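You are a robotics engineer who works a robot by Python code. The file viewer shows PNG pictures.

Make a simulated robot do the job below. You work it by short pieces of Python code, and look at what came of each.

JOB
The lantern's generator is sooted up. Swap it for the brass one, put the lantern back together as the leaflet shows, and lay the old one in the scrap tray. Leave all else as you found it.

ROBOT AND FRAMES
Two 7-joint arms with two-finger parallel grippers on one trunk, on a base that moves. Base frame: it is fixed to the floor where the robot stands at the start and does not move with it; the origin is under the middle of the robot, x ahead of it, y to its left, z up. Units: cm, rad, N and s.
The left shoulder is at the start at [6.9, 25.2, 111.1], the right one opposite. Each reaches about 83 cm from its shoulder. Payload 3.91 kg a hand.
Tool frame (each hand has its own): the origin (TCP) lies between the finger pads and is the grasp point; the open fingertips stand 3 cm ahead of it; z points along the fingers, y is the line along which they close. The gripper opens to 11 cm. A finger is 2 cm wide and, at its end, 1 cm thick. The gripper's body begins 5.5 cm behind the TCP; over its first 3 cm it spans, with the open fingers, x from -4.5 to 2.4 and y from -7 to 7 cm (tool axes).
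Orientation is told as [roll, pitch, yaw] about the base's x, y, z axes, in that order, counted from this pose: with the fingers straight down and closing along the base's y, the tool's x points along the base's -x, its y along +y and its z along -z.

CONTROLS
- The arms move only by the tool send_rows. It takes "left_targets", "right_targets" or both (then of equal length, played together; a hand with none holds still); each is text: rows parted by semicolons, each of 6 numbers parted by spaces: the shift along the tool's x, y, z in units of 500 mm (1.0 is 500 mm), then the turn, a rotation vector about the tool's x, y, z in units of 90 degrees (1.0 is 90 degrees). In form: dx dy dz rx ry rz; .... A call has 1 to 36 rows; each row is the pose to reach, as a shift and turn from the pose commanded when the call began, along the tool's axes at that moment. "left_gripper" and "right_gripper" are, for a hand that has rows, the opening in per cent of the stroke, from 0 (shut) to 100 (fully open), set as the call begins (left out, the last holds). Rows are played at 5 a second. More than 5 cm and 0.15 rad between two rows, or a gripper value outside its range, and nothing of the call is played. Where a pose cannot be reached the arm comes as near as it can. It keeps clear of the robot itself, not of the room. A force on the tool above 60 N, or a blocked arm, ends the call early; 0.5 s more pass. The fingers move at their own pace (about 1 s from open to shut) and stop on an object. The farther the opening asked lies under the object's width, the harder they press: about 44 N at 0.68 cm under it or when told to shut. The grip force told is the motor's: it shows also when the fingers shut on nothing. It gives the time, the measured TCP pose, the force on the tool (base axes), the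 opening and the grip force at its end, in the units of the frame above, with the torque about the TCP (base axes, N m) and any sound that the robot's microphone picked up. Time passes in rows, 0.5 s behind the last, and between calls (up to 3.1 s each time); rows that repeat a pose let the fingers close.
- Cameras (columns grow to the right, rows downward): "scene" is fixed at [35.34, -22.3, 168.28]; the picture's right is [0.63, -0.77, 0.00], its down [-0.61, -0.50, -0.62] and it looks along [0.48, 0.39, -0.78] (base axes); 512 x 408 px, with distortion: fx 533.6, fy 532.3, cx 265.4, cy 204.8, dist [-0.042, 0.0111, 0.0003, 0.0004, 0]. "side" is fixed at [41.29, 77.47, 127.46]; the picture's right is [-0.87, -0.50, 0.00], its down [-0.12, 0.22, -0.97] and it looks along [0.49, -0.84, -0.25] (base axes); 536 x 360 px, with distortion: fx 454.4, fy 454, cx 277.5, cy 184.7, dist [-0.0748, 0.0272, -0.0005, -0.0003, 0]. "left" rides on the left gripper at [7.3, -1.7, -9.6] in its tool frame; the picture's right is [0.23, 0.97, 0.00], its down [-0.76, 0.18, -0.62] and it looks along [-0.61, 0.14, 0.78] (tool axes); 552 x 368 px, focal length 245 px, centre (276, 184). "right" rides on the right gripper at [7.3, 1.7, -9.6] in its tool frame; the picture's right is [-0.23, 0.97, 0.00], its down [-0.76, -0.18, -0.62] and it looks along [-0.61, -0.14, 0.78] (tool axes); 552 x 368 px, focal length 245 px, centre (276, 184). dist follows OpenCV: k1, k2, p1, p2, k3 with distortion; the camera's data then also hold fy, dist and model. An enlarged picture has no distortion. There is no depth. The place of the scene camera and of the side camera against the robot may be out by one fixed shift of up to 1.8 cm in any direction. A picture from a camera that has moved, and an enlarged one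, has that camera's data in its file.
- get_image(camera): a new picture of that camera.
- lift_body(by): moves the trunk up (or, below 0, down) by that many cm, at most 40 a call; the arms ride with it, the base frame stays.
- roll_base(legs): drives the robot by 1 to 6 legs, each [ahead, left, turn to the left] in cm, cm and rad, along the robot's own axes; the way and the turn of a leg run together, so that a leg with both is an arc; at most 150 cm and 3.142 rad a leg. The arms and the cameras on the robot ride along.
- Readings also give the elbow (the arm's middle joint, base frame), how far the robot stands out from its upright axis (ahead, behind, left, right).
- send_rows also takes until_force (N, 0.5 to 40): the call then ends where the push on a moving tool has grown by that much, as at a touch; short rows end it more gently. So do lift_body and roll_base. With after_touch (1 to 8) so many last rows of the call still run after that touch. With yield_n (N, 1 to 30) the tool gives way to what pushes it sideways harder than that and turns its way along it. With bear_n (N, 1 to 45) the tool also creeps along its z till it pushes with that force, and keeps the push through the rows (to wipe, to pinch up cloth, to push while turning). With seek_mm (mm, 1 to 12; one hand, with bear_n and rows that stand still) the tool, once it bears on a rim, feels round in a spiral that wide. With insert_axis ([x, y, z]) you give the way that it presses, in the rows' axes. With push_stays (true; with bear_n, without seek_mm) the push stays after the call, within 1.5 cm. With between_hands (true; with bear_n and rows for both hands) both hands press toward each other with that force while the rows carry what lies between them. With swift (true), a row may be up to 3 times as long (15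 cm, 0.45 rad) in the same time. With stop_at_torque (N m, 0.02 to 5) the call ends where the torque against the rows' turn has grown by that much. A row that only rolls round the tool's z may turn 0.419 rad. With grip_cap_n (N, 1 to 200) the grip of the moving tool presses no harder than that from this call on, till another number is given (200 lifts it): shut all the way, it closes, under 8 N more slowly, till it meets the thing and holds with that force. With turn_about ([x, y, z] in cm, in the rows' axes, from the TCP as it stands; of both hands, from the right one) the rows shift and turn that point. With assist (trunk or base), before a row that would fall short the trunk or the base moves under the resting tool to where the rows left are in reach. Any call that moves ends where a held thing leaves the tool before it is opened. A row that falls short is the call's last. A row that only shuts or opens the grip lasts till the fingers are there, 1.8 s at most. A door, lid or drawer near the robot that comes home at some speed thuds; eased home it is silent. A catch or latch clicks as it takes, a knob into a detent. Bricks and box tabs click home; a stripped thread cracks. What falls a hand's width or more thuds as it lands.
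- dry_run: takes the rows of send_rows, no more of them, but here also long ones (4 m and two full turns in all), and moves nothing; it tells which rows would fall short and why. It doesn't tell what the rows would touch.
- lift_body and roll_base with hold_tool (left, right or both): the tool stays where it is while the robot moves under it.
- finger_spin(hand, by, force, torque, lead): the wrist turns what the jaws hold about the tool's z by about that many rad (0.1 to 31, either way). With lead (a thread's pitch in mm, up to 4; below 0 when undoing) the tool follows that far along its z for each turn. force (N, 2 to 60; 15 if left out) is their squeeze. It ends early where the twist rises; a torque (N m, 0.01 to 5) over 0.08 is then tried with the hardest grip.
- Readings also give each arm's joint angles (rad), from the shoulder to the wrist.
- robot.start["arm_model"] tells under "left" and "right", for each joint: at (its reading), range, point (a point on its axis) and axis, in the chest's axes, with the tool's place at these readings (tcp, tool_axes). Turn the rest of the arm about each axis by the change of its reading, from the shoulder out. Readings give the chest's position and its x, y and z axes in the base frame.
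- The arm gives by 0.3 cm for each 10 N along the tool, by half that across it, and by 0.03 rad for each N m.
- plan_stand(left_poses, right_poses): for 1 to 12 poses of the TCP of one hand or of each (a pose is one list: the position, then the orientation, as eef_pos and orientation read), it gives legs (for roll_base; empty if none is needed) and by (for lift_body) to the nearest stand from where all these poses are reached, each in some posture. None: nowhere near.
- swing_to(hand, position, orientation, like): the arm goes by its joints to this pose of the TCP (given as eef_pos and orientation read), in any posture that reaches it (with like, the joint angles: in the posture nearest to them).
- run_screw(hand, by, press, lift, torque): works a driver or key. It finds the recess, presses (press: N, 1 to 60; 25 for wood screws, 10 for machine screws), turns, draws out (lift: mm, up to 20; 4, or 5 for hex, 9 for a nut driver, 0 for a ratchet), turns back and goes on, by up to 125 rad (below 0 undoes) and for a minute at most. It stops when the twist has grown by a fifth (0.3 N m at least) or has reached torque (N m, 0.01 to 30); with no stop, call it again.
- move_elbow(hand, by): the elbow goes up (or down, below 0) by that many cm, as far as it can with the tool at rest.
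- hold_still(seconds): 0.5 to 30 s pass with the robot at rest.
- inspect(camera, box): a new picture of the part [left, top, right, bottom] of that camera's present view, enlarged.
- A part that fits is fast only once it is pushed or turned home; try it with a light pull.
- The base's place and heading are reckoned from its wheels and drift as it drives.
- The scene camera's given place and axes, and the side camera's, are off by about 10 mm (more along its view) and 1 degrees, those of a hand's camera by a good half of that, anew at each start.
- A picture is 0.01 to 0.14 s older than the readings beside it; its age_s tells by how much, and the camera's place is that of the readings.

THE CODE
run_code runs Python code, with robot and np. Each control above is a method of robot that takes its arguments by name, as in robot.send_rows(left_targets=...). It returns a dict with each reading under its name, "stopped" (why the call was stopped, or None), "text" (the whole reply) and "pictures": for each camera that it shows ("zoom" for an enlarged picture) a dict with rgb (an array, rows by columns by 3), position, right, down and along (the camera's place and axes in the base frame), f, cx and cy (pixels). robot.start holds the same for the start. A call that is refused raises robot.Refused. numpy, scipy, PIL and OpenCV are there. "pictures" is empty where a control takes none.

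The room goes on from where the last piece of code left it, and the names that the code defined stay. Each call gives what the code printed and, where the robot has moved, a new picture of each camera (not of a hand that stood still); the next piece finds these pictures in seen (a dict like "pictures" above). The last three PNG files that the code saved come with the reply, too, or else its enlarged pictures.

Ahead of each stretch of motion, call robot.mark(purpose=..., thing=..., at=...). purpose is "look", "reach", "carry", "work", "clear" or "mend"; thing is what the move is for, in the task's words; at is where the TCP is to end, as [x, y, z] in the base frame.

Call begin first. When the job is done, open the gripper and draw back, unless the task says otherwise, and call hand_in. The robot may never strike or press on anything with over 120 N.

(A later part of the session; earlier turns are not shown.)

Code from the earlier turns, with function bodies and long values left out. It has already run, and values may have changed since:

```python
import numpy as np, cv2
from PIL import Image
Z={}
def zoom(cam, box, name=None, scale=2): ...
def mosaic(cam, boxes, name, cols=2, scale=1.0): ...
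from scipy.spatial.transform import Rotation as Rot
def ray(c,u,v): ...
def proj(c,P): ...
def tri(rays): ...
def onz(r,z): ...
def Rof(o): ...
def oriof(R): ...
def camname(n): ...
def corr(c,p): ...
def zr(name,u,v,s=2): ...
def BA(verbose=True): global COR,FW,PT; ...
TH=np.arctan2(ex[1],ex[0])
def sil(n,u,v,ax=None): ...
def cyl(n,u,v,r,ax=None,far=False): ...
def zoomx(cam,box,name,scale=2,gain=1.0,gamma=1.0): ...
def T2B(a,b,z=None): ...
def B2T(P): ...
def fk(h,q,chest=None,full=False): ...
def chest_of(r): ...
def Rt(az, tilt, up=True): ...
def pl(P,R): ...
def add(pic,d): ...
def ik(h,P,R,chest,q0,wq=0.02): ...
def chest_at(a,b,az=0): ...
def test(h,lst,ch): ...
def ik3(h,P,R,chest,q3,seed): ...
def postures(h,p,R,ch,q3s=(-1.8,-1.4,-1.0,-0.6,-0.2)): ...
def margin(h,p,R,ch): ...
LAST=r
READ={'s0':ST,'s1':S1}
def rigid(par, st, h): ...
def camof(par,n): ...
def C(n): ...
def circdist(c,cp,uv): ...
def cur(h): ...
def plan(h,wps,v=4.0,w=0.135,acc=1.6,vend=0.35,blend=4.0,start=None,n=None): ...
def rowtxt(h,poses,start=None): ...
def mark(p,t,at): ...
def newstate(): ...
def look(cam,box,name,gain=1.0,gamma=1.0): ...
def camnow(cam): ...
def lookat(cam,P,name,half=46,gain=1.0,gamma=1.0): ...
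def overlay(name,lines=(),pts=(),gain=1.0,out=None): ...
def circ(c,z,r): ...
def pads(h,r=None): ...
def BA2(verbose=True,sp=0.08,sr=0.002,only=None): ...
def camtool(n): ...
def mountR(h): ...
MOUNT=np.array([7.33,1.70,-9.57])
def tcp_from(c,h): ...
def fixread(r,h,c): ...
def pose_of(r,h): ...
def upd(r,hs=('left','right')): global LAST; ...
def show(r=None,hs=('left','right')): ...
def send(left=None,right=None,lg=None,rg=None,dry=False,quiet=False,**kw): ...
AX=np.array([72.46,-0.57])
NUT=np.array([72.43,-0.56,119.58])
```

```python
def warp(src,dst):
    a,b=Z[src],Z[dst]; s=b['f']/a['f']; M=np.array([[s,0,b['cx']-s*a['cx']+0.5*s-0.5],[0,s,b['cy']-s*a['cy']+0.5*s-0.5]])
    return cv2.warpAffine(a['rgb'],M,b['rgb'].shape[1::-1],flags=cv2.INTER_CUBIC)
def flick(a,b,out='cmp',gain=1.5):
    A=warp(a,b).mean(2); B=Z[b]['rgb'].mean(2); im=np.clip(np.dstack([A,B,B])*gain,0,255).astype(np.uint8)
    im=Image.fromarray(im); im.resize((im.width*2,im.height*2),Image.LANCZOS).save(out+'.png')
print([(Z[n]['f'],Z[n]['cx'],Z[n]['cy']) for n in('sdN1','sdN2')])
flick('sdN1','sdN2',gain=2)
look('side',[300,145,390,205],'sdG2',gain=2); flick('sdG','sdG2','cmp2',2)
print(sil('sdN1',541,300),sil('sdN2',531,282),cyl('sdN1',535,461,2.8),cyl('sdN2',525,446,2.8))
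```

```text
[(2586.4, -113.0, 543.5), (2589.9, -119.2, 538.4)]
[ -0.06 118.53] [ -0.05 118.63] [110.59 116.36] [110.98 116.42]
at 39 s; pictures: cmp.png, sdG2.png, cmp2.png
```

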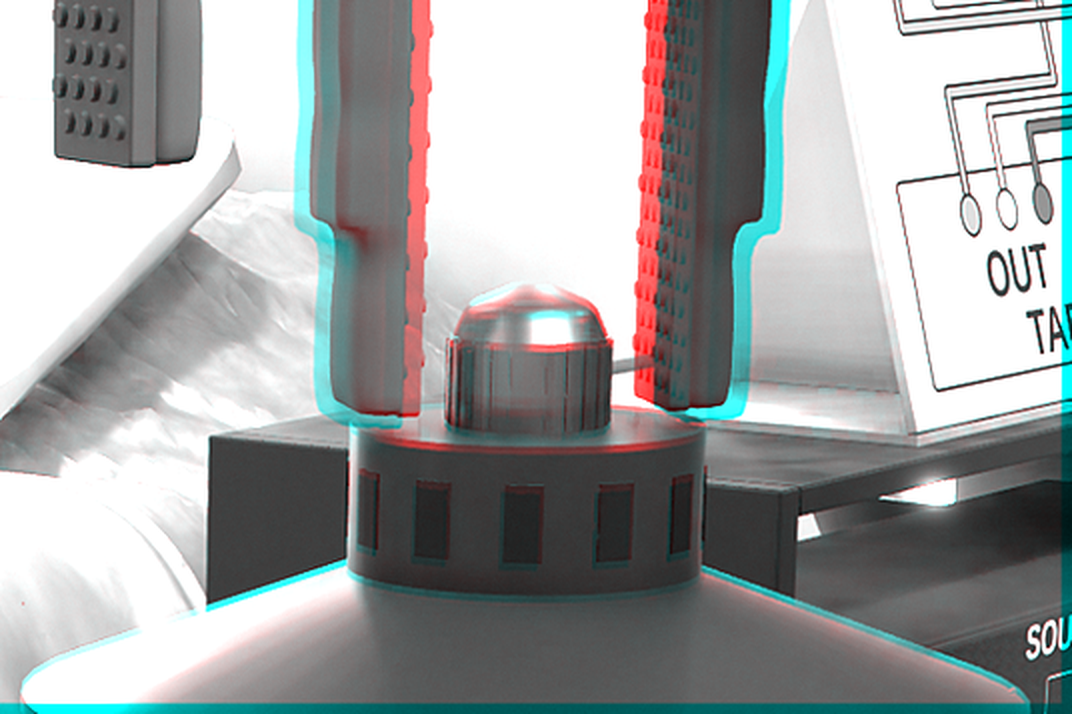

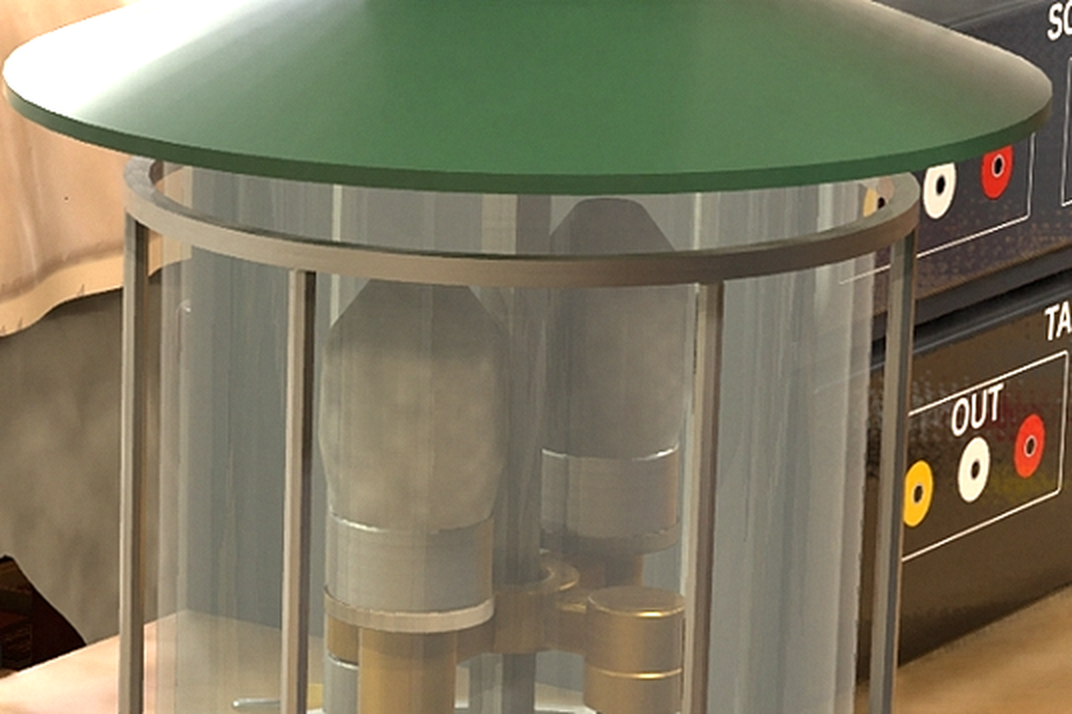

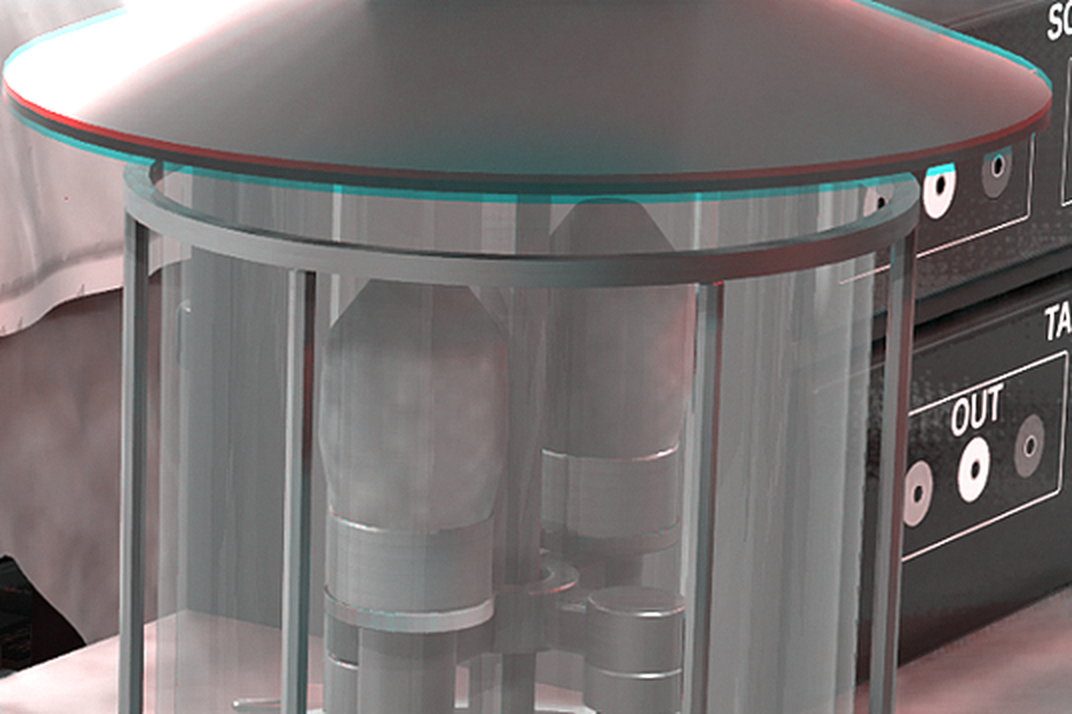

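```python
mark('work','lantern top nut',NUT+[0,0,0.8])
upd(robot.finger_spin(hand='right',by=-31,force=20,torque=0.6,lead=-1.0)); show(hs=['right'])
look('side',[299,91,391,153],'sdN3')
```

```text
t 107.4 stopped: None chest [24.01, -0.73, 124.18] base [23.78, -0.11, -0.16]
right T [  0.12   0.05 120.02] B [ 72.59  -0.54 120.02] z [-0.005, 0.006, -1.0] y [-0.463, 0.887, 0.007] F [0.3, 0.1, -0.3] M [0.01, 0.01, -0.03] open 3.84 grip 0.1 q [ 2.   -0.12 -1.37  1.03 -1.47  1.82 -2.61]
['left_mean force: [0.19, 0.05, 0.16]', 'right_mean force: [-0.07, 0.08, 0.21]', 'fingers rolled: -17.104', 'strokes: 6']
at 107 s; pictures: scene, right, side, sdN3.png
```

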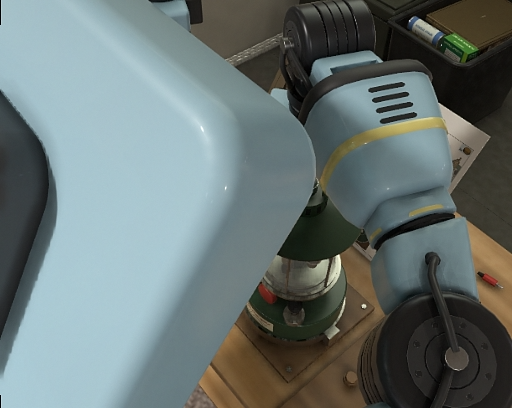

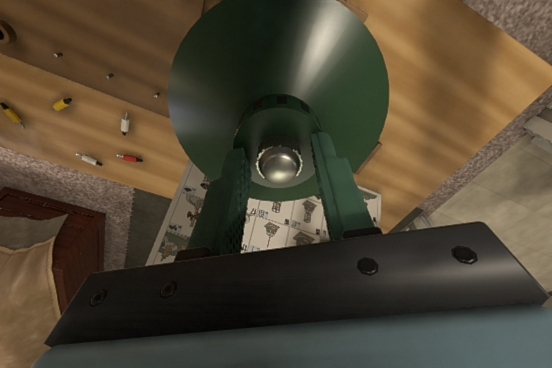

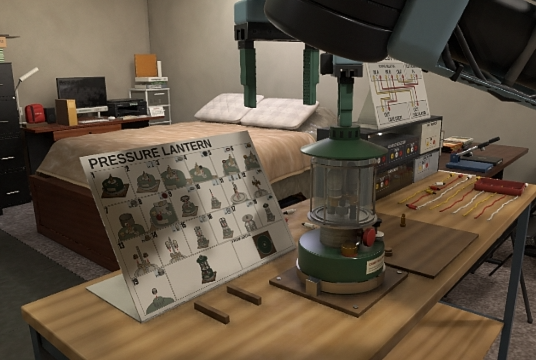

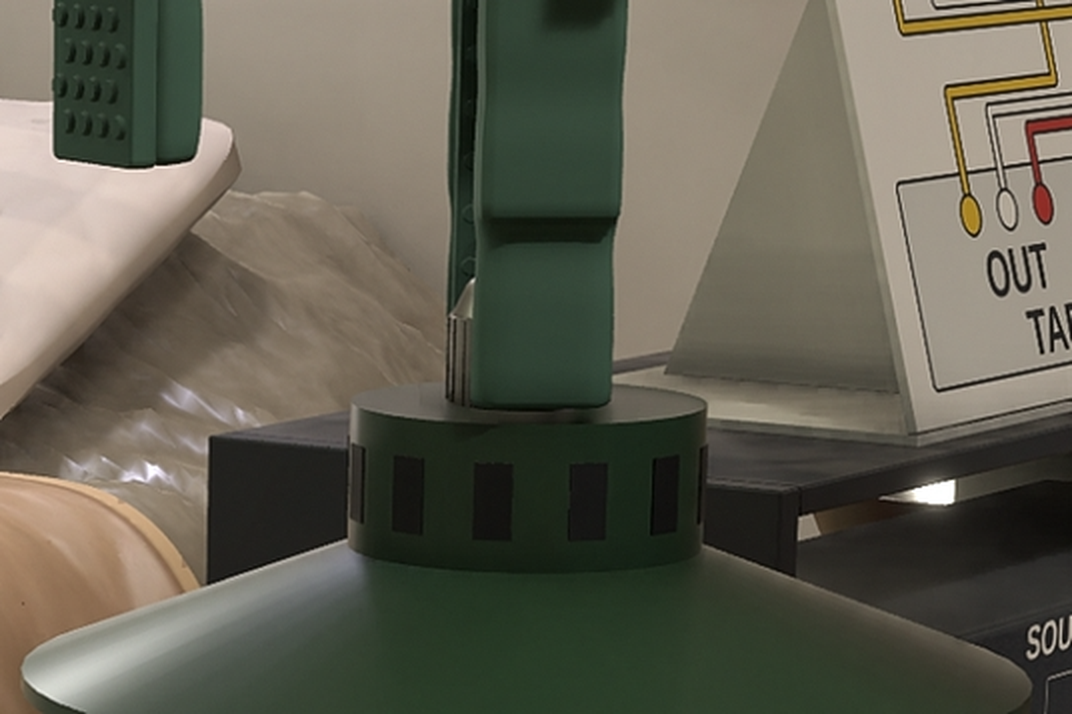

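```python
print(LAST['text'])
look('side',[300,178,390,238],'sdH2',gain=2); flick('sdH','sdH2','cmp2',2)
look('side',[300,145,390,205],'sdG3',gain=2)
```

```text
time_s: 107.4
left_eef_pos: [72.1, 22.8, 125.25]
left_orientation: [0.002, 0.001, -0.595]
left_contact_force: [0.3, 0.0, -0.1]
left_mean force: [0.19, 0.05, 0.16]
left_wrist_torque: [-0.03, 0.04, -0.01]
left_opening: 7.69
left_grasp_force: 0.0
left_joint angles: [2.241, 0.932, -1.56, 1.698, -1.25, 1.897, -2.756]
left_elbow: [53.82, 45.28, 133.38]
right_eef_pos: [72.52, -0.46, 119.92]
right_orientation: [0.005, 0.003, 0.482]
right_contact_force: [0.3, 0.1, -0.3]
right_mean force: [-0.07, 0.08, 0.21]
right_wrist_torque: [0.01, 0.01, -0.03]
right_opening: 3.84
right_grasp_force: 0.1
right_joint angles: [2.004, -0.117, -1.374, 1.028, -1.473, 1.82, -2.606]
right_elbow: [54.37, -24.18, 131.01]
trunk travel left (down, up): [-49.1, 2.4]
robot x, y, heading: [23.78, -0.11, -0.16]
stands out: [53.5, 28.0, 56.9, 31.3]
chest position: [24.01, -0.73, 124.18]
chest axes: [[0.9619, -0.1578, -0.2232], [0.1619, 0.9868, 0.0], [0.2202, -0.0361, 0.9748]]
fingers rolled: -17.104
strokes: 6
at 107 s; pictures: sdH2.png, cmp2.png, sdG3.png
```

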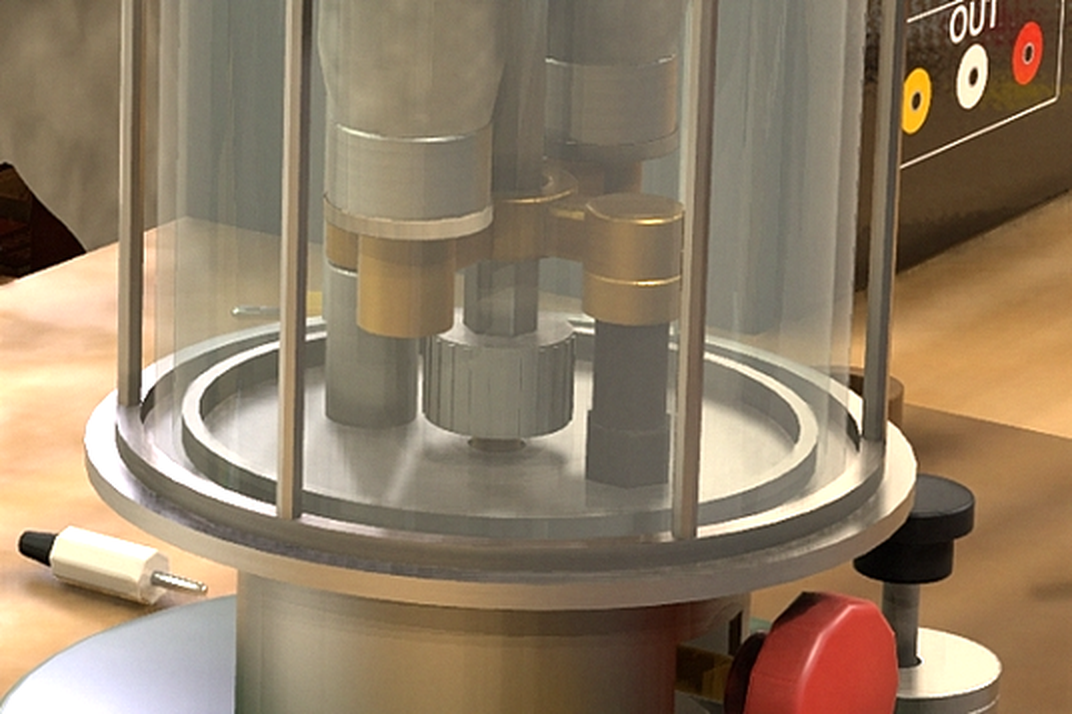

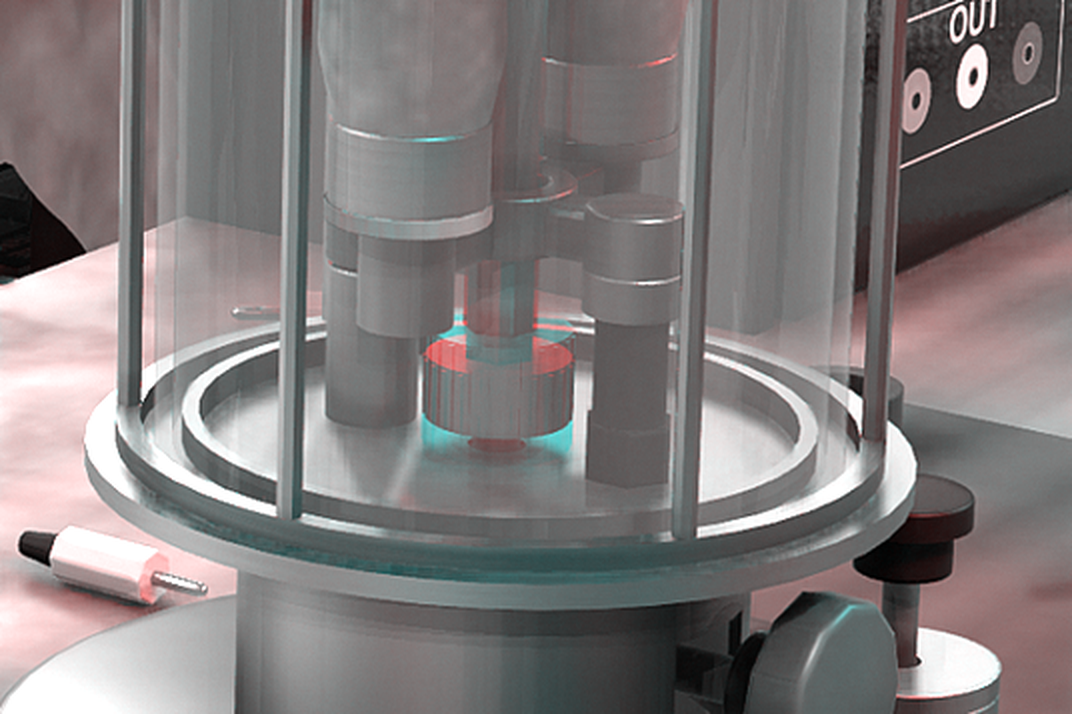

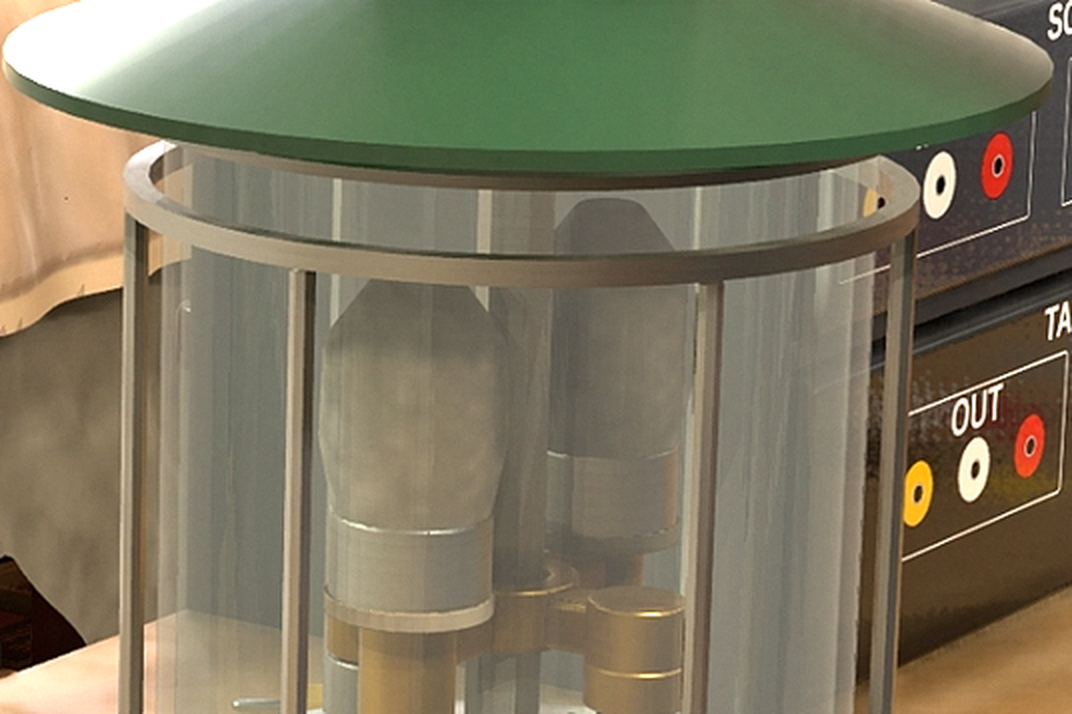

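```python
MS=[]
def upd(r,hs=('left','right')):
    global LAST
    LAST=r
    for h in hs:
        c=robot.get_image(camera=h)['pictures'][h]; fixread(r,h,c)
        m=r[h+'_R'].T@(c['position']-np.array(r[h+'_raw'][0])); m[1]=abs(m[1])
        if not any(h==a and np.abs(m-b).max()<0.025 for a,b in MS): MS.append((h,m))
    return r
mark('mend','lantern centre post',NUT)
upd(robot.finger_spin(hand='right',by=17,force=20,lead=1.25)); show(hs=['right'])
look('side',[300,178,390,238],'sdH3',gain=2); flick('sdH','sdH3','cmp2',2)
```

```text
t 156.5 stopped: None chest [24.01, -0.73, 124.18] base [23.78, -0.11, -0.16]
right T [ -0.01   0.13 119.69] B [ 72.47  -0.44 119.69] z [0.004, 0.008, -1.0] y [-0.732, -0.682, -0.009] F [-0.1, -0.2, 0.9] M [-0.02, 0.0, 0.02] open 3.84 grip 0.0 q [ 2.08 -0.1  -1.51  1.06 -1.34  1.72  1.84]
['left_mean force: [0.07, 0.08, 0.08]', 'right_mean force: [-0.01, 0.24, -0.02]', 'fingers rolled: 17.0', 'strokes: 6']
at 157 s; pictures: scene, right, side, sdH3.png, cmp2.png
```

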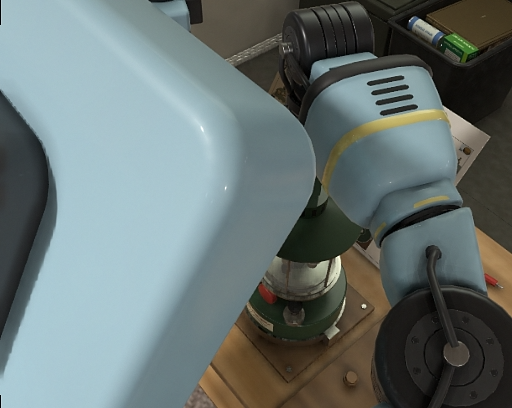

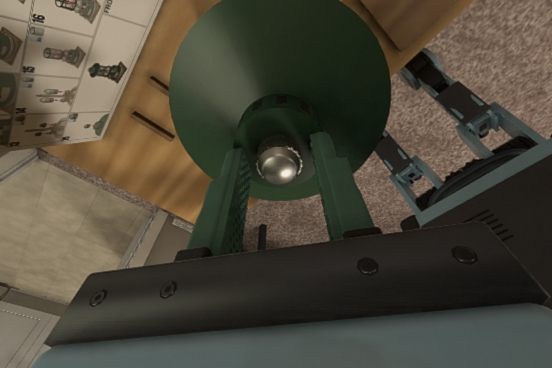

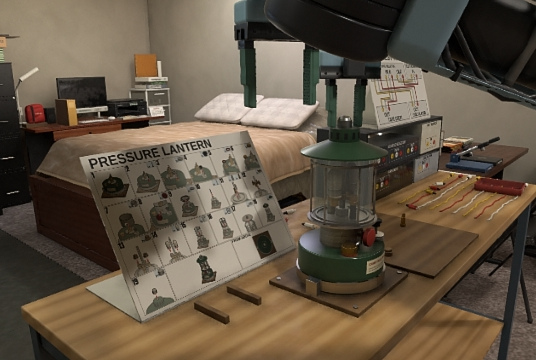

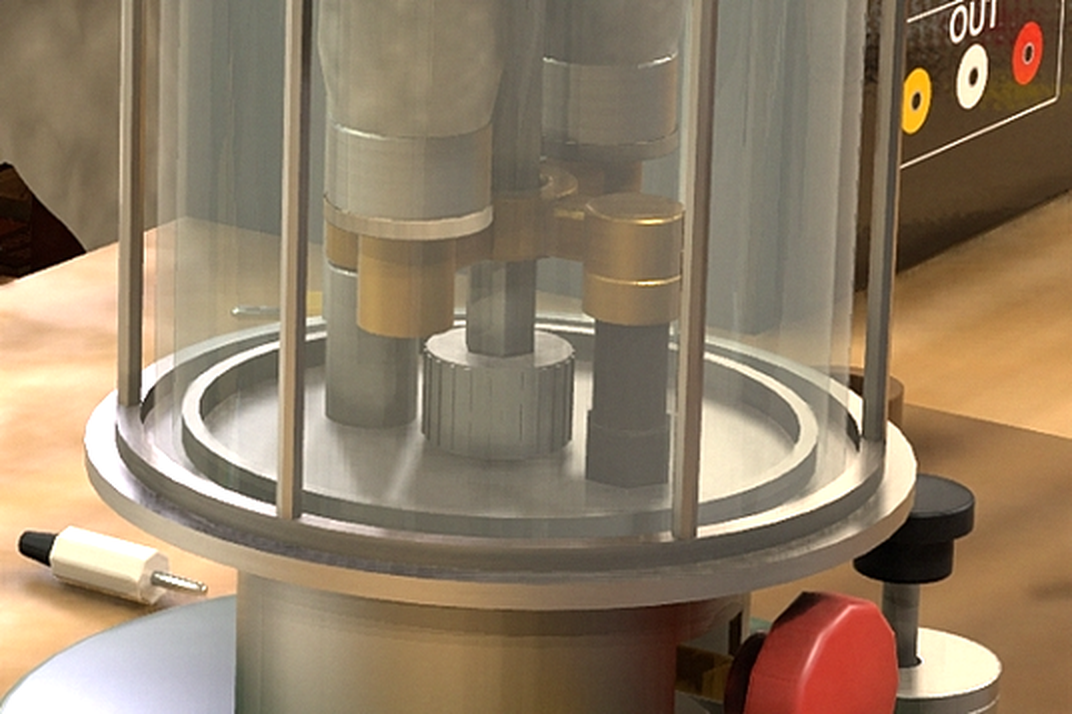

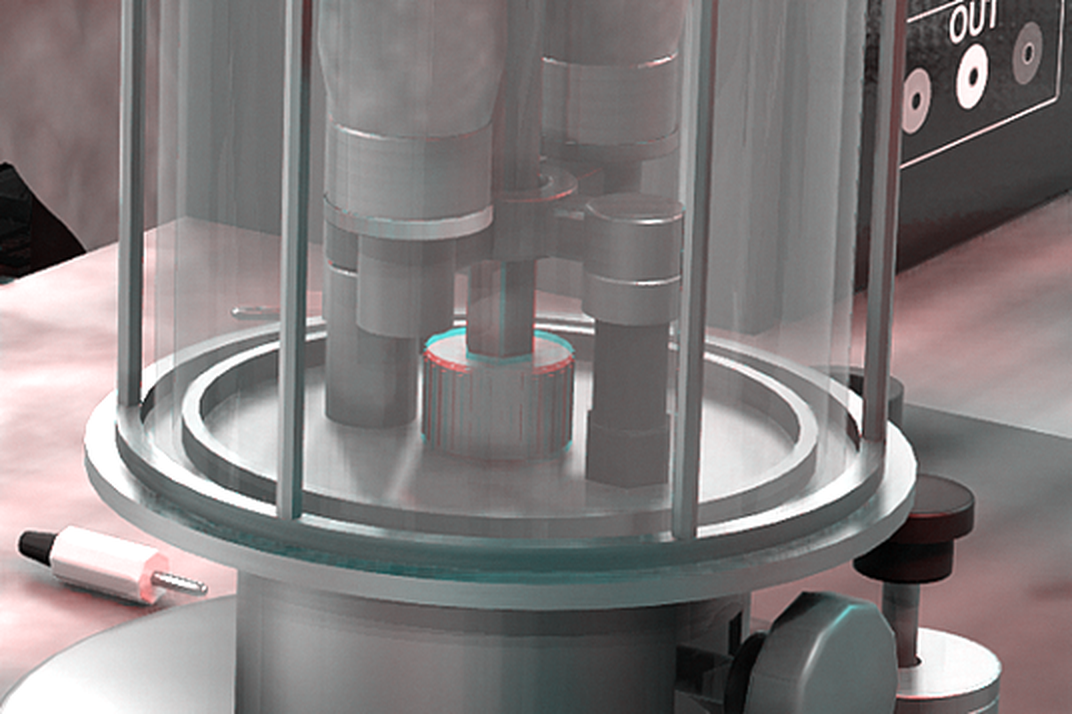

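```python
mark('mend','lantern centre post',NUT)
upd(robot.finger_spin(hand='right',by=9,force=20,lead=1.25)); show(hs=['right'])
look('side',[300,178,390,238],'sdH4',gain=2); flick('sdH','sdH4','cmp2',2)
look('side',[299,91,391,153],'sdN4',gain=1.5); flick('sdN1','sdN4','cmp',2)
import os; os.remove('sdH4.png'); os.remove('sdN4.png')
```

```text
t 213.4 stopped: it turns too hard, or the strokes slip, at about 0.37 N m chest [24.01, -0.73, 124.18] base [23.78, -0.11, -0.16]
right T [ -0.13  -0.17 119.56] B [ 72.3   -0.72 119.56] z [0.008, 0.021, -1.0] y [0.625, -0.781, -0.012] F [0.0, -0.4, -0.4] M [0.0, 0.01, 0.03] open 3.87 grip 0.0 q [ 2.03 -0.09 -1.44  1.07 -1.42  1.76  0.35]
['left_mean force: [0.21, 0.47, -0.05]', 'right_mean force: [0.07, -0.19, -0.01]', 'fingers rolled: 8.988', 'strokes: 7', 'stopped: it turns too hard, or the strokes slip, at about 0.37 N m']
at 213 s; pictures: scene, right, side, cmp2.png, cmp.png
```

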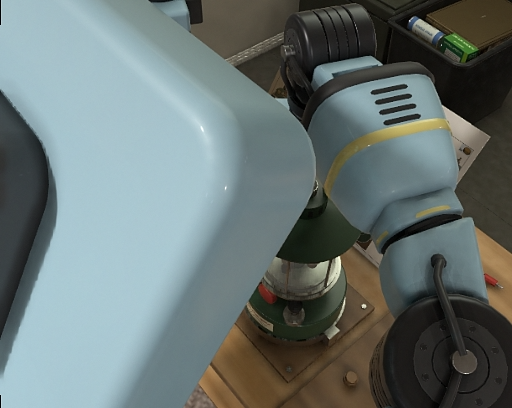

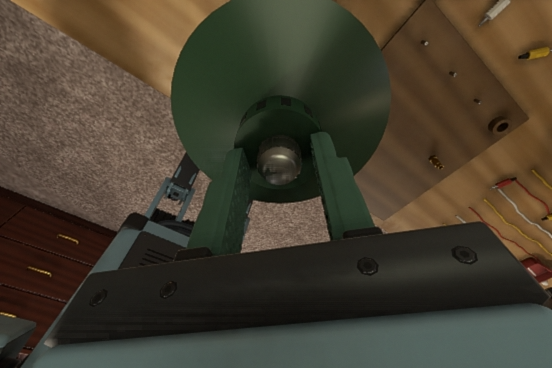

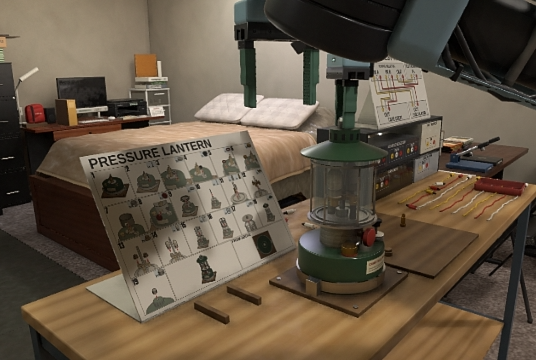

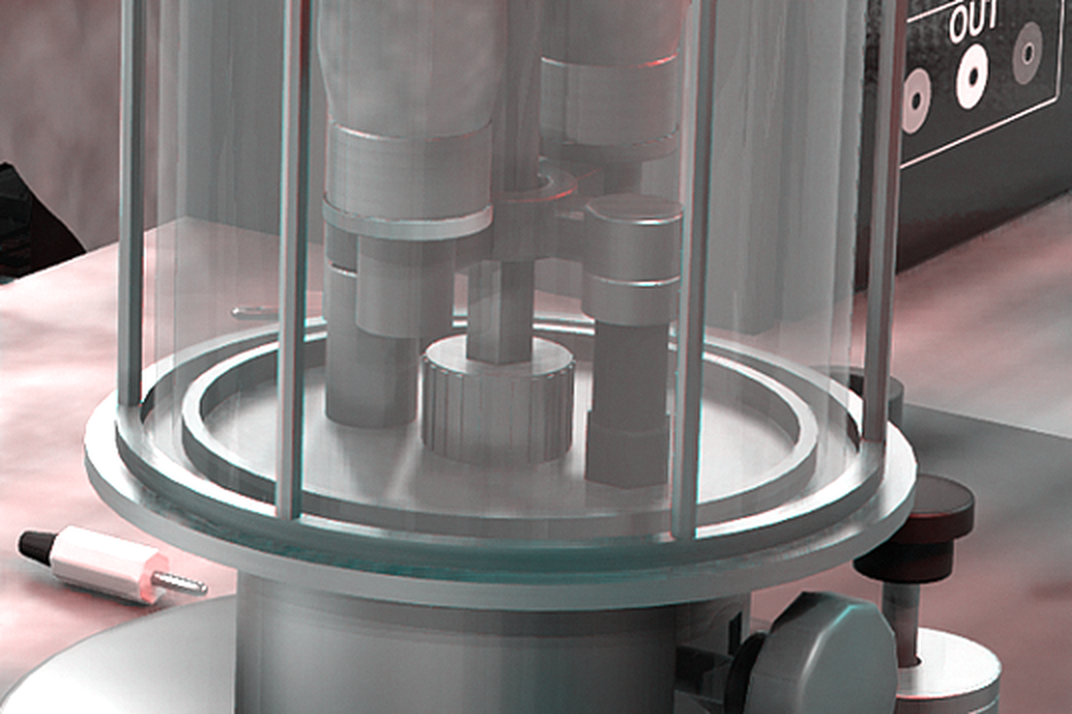

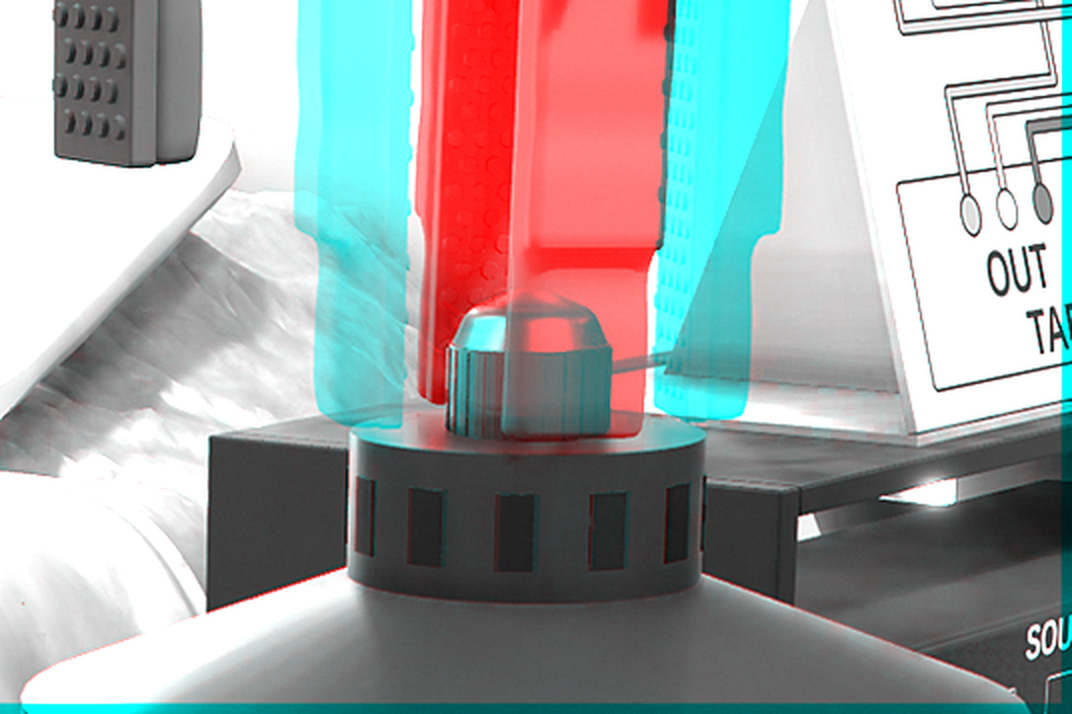

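```python
print([(h,m.round(2).tolist()) for h,m in MS])
def Rvert(R,ang=0):
    x=R[:,0].copy(); x[2]=0; x/=np.linalg.norm(x); z=np.array([0,0,-1.]); return np.c_[x,np.cross(z,x),z]@Rot.from_rotvec([0,0,ang]).as_matrix()
def hold(h,n=1): return [cur(h)]*n
p,R=cur('right'); Rv=Rvert(R); Pn=np.array([72.42,-0.55,119.62])
mark('work','lantern top nut',Pn)
send(right=[(Pn,Rv)]*3,rg=0,grip_cap_n=200)
look('side',[299,91,391,153],'sdN5',gain=1.5); look('side',[300,178,390,238],'sdH5',gain=2); os.remove('sdH5.png')
```

```text
[('left', [7.19, 1.61, -9.36]), ('right', [7.26, 1.63, -9.57]), ('right', [7.06, 1.81, -9.77])]
t 214.1 stopped: None chest [24.01, -0.78, 124.17] base [23.78, -0.11, -0.16]
right T [ -0.1   -0.04 119.55] B [ 72.36  -0.59 119.55] z [0.002, -0.003, -1.0] y [0.625, -0.781, 0.004] F [-1.4, -2.2, 0.2] M [0.03, 0.05, 0.01] open 2.25 grip 43.9 q [ 2.04 -0.11 -1.44  1.04 -1.42  1.78  0.34]
['left_mean force: [0.26, -0.28, 0.37]', 'right_mean force: [-0.88, -2.68, 0.25]']
at 214 s; pictures: scene, right, side, sdN5.png
```

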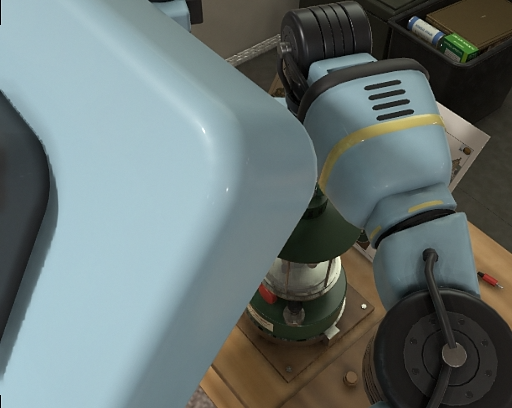

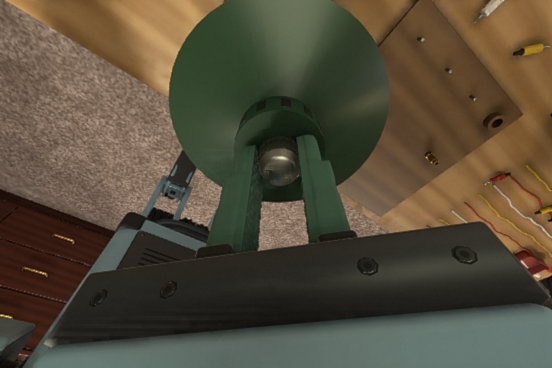

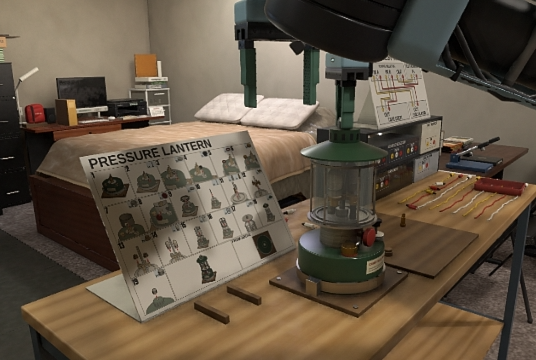

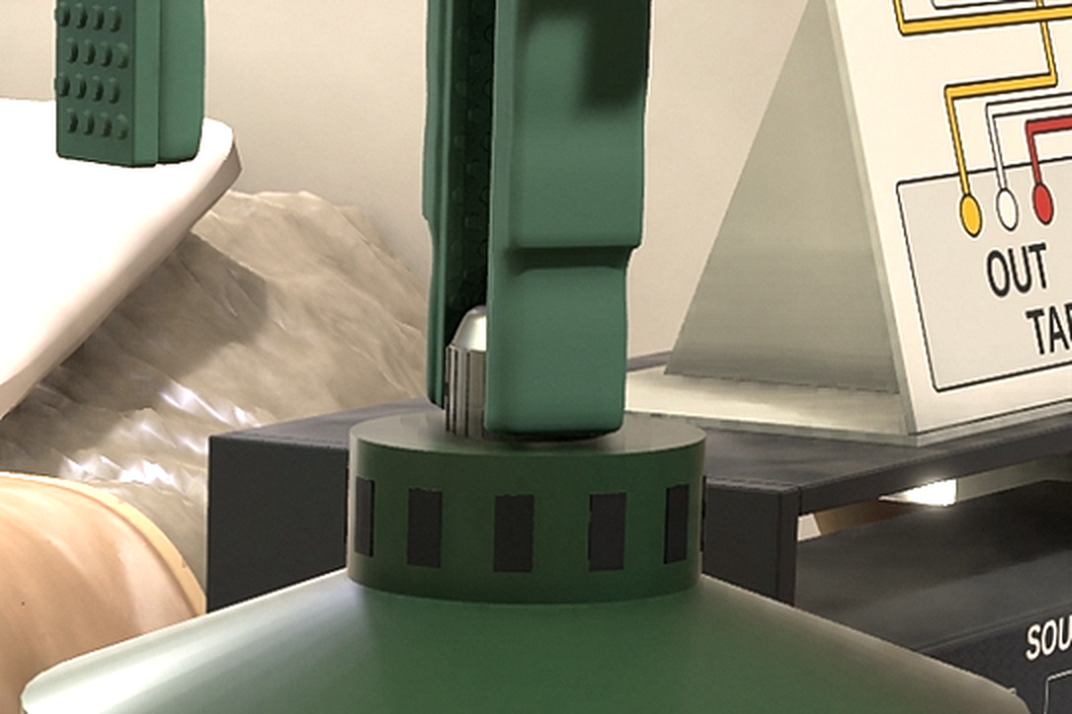

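```python
def rollrows(a,n,dz=0): return '; '.join('0 0 %.5f 0 0 %.5f'%(dz/50*k/n,a*k/n/(np.pi/2)) for k in range(1,n+1))
for a in (-0.04,-0.10):
    upd(robot.send_rows(right_targets=rollrows(a,3),stop_at_torque=0.6)); show(hs=['right'])
look('side',[299,91,391,153],'sdN6',gain=1.5); flick('sdN5','sdN6','cmp',2); os.remove('sdN6.png')
look('side',[300,178,390,238],'sdH6',gain=2); flick('sdH5','sdH6','cmp2',2); os.remove('sdH6.png')
```

```text
t 215.0 stopped: None chest [24.0, -0.78, 124.18] base [23.78, -0.11, -0.16]
right T [ -0.07   0.09 119.58] B [ 72.41  -0.47 119.58] z [0.001, -0.005, -1.0] y [0.646, -0.764, 0.005] F [-2.2, -2.7, -0.2] M [-0.01, -0.01, -0.3] open 2.25 grip 44.1 q [ 2.04 -0.12 -1.44  1.03 -1.42  1.78  0.31]
t 215.9 stopped: None chest [23.99, -0.78, 124.18] base [23.78, -0.11, -0.16]
right T [ -0.02   0.03 119.56] B [ 72.44  -0.53 119.56] z [0.0, -0.006, -1.0] y [0.719, -0.695, 0.004] F [-1.8, -3.2, 0.6] M [0.01, 0.0, -0.26] open 2.25 grip 44.6 q [ 2.03 -0.12 -1.44  1.03 -1.42  1.78  0.21]
at 216 s; pictures: scene, right, side, cmp.png, cmp2.png
```

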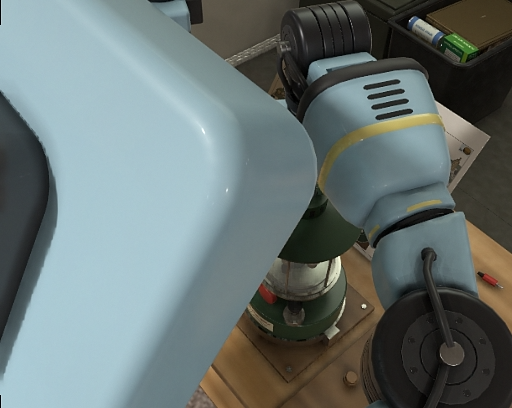

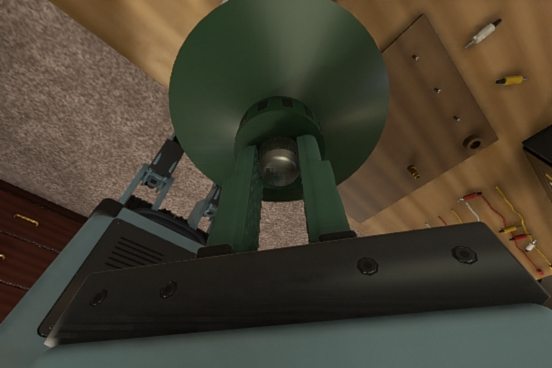

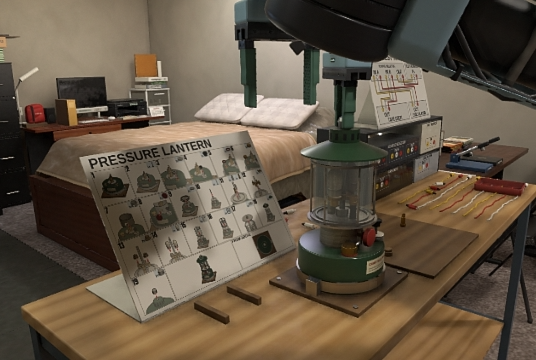

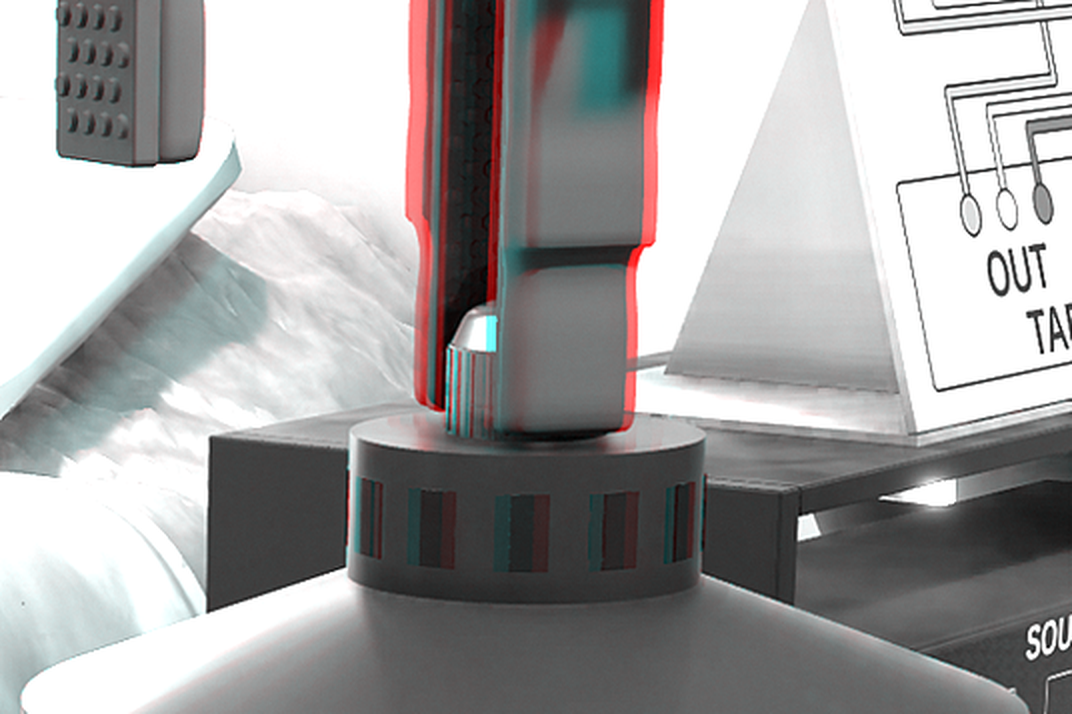

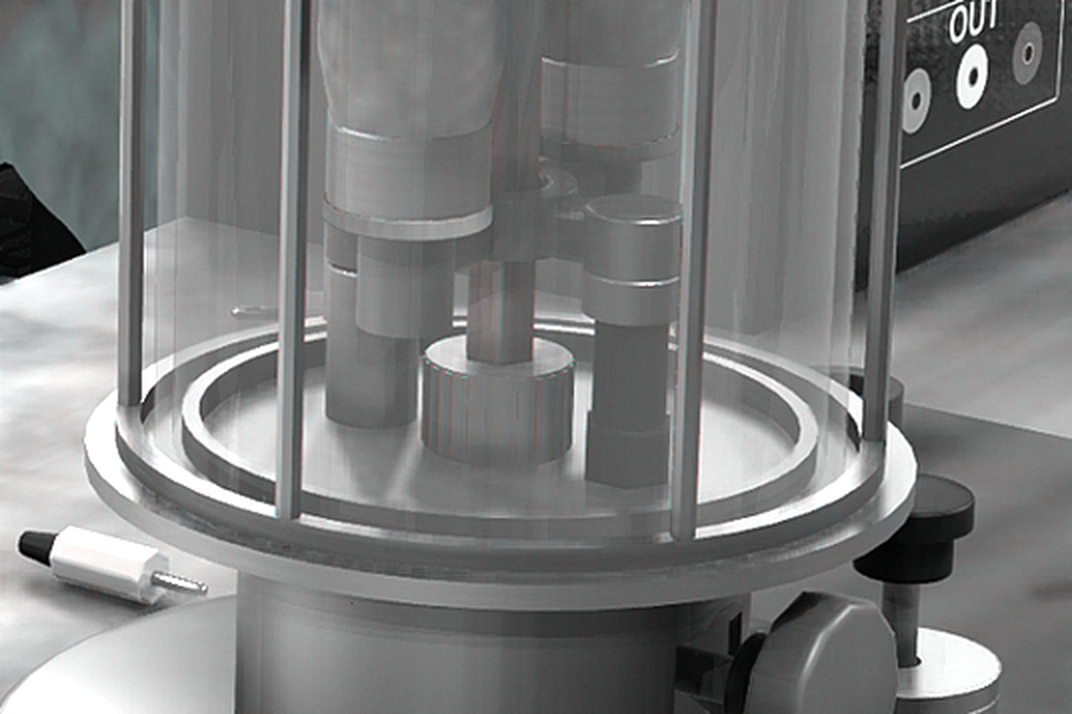

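```python
e1=np.array([np.cos(TH),np.sin(TH)]); e2=np.array([-np.sin(TH),np.cos(TH)])
def dirT(az,el=0): 
    a=TH+np.radians(az); return np.array([np.cos(a)*np.cos(np.radians(el)),np.sin(a)*np.cos(np.radians(el)),np.sin(np.radians(el))])
def Rbrim(az,s):
    z=dirT(az,21.5); x=s*dirT(az-90); return np.c_[x,np.cross(z,x),z]
ch=chest_of(LAST); q0=np.array(LAST['left_joint angles'])
for az in (-90,-100):
  for s in (1,-1):
    R=Rbrim(az,s); tip=np.r_[AX,112.2]-6.95*dirT(az); P=tip-3*R[:,2]
    print(az,s,B2T(P),'camera side',B2T(np.r_[AX,0]+R[:,0]),'turn',Rot.from_matrix(cur('left')[1].T@R).magnitude()); postures('left',B2T(P),R,ch,(-1.8,-1.4,-1.0))
```

```text
-90 1 [  0.     9.74 111.1 ] camera side [-1. -0.  0.] turn 1.9792048341027377
    [ 1.54  0.91 -1.8   1.5  -2.63 -1.21 -0.68] True [0.51 1.21 2.46] True e0.00 [-24.  42. 117.]
    [ 1.28  0.92 -1.4   1.5  -2.87 -1.14 -0.51] False [0.27 1.14 2.63] True e0.00 [-26.  42. 113.]
    [ 1.02  0.85 -1.    1.5  -0.01  1.12  2.84] True [ 3.14 -1.12 -0.3 ] False e0.00 [-28.  41. 108.]
-90 -1 [  0.     9.74 111.1 ] camera side [1. 0. 0.] turn 2.8982409776446385
    [ 1.54  0.91 -1.8   1.51  0.51  1.21 -0.68] True [-2.63 -1.21  2.46] True e0.00 [-24.  42. 117.]
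    [ 1.28  0.92 -1.4   1.51  0.27  1.14 -0.51] True [-2.87 -1.14  2.63] False e0.00 [-26.  42. 113.]
    [ 1.02  0.85 -1.    1.51 -0.01  1.12 -0.3 ] True [ 3.14 -1.12  2.84] False e0.00 [-28.  41. 108.]
-100 1 [  1.69   9.59 111.1 ] camera side [-0.98  0.17  0.  ] turn 1.9586974161787523
    [ 1.56  0.78 -1.8   1.27 -2.7  -1.43 -0.53] True [0.44 1.43 2.61] True e0.00 [-21.  38. 117.]
    [ 1.33  0.78 -1.4   1.27 -2.96 -1.38 -0.36] False [0.18 1.38 2.78] True e0.00 [-23.  39. 113.]
    [ 1.11  0.72 -1.    1.27 -0.1   1.37  2.97] True [ 3.05 -1.37 -0.17] False e0.00 [-24.  37. 108.]
-100 -1 [  1.69   9.59 111.1 ] camera side [ 0.98 -0.17  0.  ] turn 2.995500659630936
    [ 1.56  0.78 -1.8   1.27  0.44  1.43 -0.53] True [-2.7  -1.43  2.61] True e0.00 [-21.  38. 117.]
    [ 1.33  0.78 -1.4   1.27  0.18  1.38 -0.36] True [-2.96 -1.38  2.78] False e0.00 [-23.  39. 113.]
    [ 1.11  0.72 -1.    1.27 -0.09  1.37 -0.17] True [ 3.05 -1.37  2.97] False e0.00 [-24.  37. 108.]
at 216 s; pictures: none, as the robot has not moved
```

```python
def handpts(h,o):
    pts=[]
    for s in(-1,1):
        for x in(-1,1):
            for z in np.arange(-5.5,3.01,0.85):
                pts+=[[x,s*o/2,z],[x,s*(o/2+(1 if z>0 else 1.6)),z]]
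    for x in np.linspace(-4.5,2.4,4):
        for y in np.linspace(-7,7,7):
            for z in(-5.5,-8.5,-12): pts.append([x,y,z])
    for z in(-13,-16,-19,-22,-25):
        for a in np.linspace(0,2*np.pi,10,endpoint=False): pts.append([5.5*np.cos(a),5.5*np.sin(a),z])
    s=1 if h=='right' else -1
    for d in [(x,y,z) for x in(-1.8,1.8) for y in(-2.4,2.4) for z in(-2.6,0.4)]: pts.append(np.array([7.3,1.7*s,-9.6])+mountR(h)@np.array([d[1],d[0],d[2]]))
    return np.array(pts)
OB={'hood':(0,0,8,111.6,113.0),'crown':(0,0,2.8,113,116.3),'cage':(0,0,6.1,99.5,110.5),'globe':(0,0,5.5,99.5,111.4),'plate':(0,0,6.6,99.1,99.6),'tank':(0,0,8.6,86,96),'knob':(-6,0,2,95,99),'pump':(-3.8,-4.9,1.3,95,99.3),'post':(0,0,0.6,99,117.4)}
def clear(h,poses,o,other=None,skip=()):
    HP=handpts(h,o); out={}
    for k,(P,R) in enumerate(poses):
        W=HP@R.T+P; a=(W[:,:2]-AX)@e1; b=(W[:,:2]-AX)@e2; z=W[:,2]; D={}
        for n,(ca,cb,r,z0,z1) in OB.items():
            if n in skip: continue
            dr=np.hypot(a-ca,b-cb)-r; dz=np.maximum(z0-z,z-z1); D[n]=np.where((dr<0)&(dz<0),np.maximum(dr,dz),np.hypot(np.maximum(dr,0),np.maximum(dz,0))).min()
        D['table']=(z-86.7).min()
        m=(b>-10)&(b<37)&(z<115)
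        if m.any(): D['leaflet']=((16.6+0.58*(z[m]-86.4)-a[m])*0.865).min()
        if other is not None:
            oh='left' if h=='right' else 'right'; Po,Ro=other[min(k,len(other)-1)]; V=handpts(oh,LAST[oh+'_opening'])@Ro.T+Po
            D['other']=np.linalg.norm(W[:,None]-V[None],axis=2).min()
        for n,d in D.items():
            if n not in out or d<out[n][0]: out[n]=(round(float(d),1),k)
    print({k:v for k,v in out.items() if v[0]<6})
def jways(h,P,R,like,via=None,n=8,q0=None,P0=None):
    """orientations from a joint-space blend, positions along given way points"""
    ch=chest_of(LAST); q0=np.array(LAST[h+'_joint angles']) if q0 is None else q0
    q1,e,er=ik(h,P,R,ch,np.array(like,float),wq=0.1); print('q1',q1,'err %.2f %.3f'%(e,er))
    Ps=np.array([cur(h)[0] if P0 is None else P0]+list(via or [])+[P]); S=np.r_[0,np.cumsum(np.linalg.norm(np.diff(Ps,axis=0),axis=1))]
    w=[]
    for k in range(1,n+1):
        t=k/n; Q=fk(h,q0+(q1-q0)*t,ch)[1] if k<n else R
        w.append((np.array([np.interp(t*S[-1],S,Ps[:,i]) for i in range(3)]),Q))
    return w
RB=Rbrim(-90,-1); TIPB=np.r_[AX,112.2]-6.95*dirT(-90); PB=TIPB-3*RB[:,2]
w=jways('left',PB-5*RB[:,2],RB,[1.35,0.92,-1.45,1.5,0.3,1.15,-0.55],via=[T2B(-2,22,115)])
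pL=plan('left',w+[(PB-2.2*RB[:,2],RB)],w=0.14)
clear('left',pL,7.7,[cur('right')]); clear('left',pL[-1:],2,[cur('right')])
r=send(left=pL,dry=True)
```

```text
q1 [ 1.3   0.96 -1.48  1.41  0.3   1.29 -0.53] err 0.00 0.000
{'hood': (3.2, 29), 'cage': (1.2, 29), 'globe': (1.8, 29)}
{'hood': (1.3, 0), 'cage': (2.2, 0), 'globe': (2.8, 0)}
dry 30 left hand would fall short: row 26 (row 26: joint 6 at its end (1 is at the shoulder); short by 0.6 cm and 5.515 rad; another posture of the arm reaches the last pose; with assist the robot looks for a place from which the rows are in reach)
at 216 s; pictures: scene, side
```

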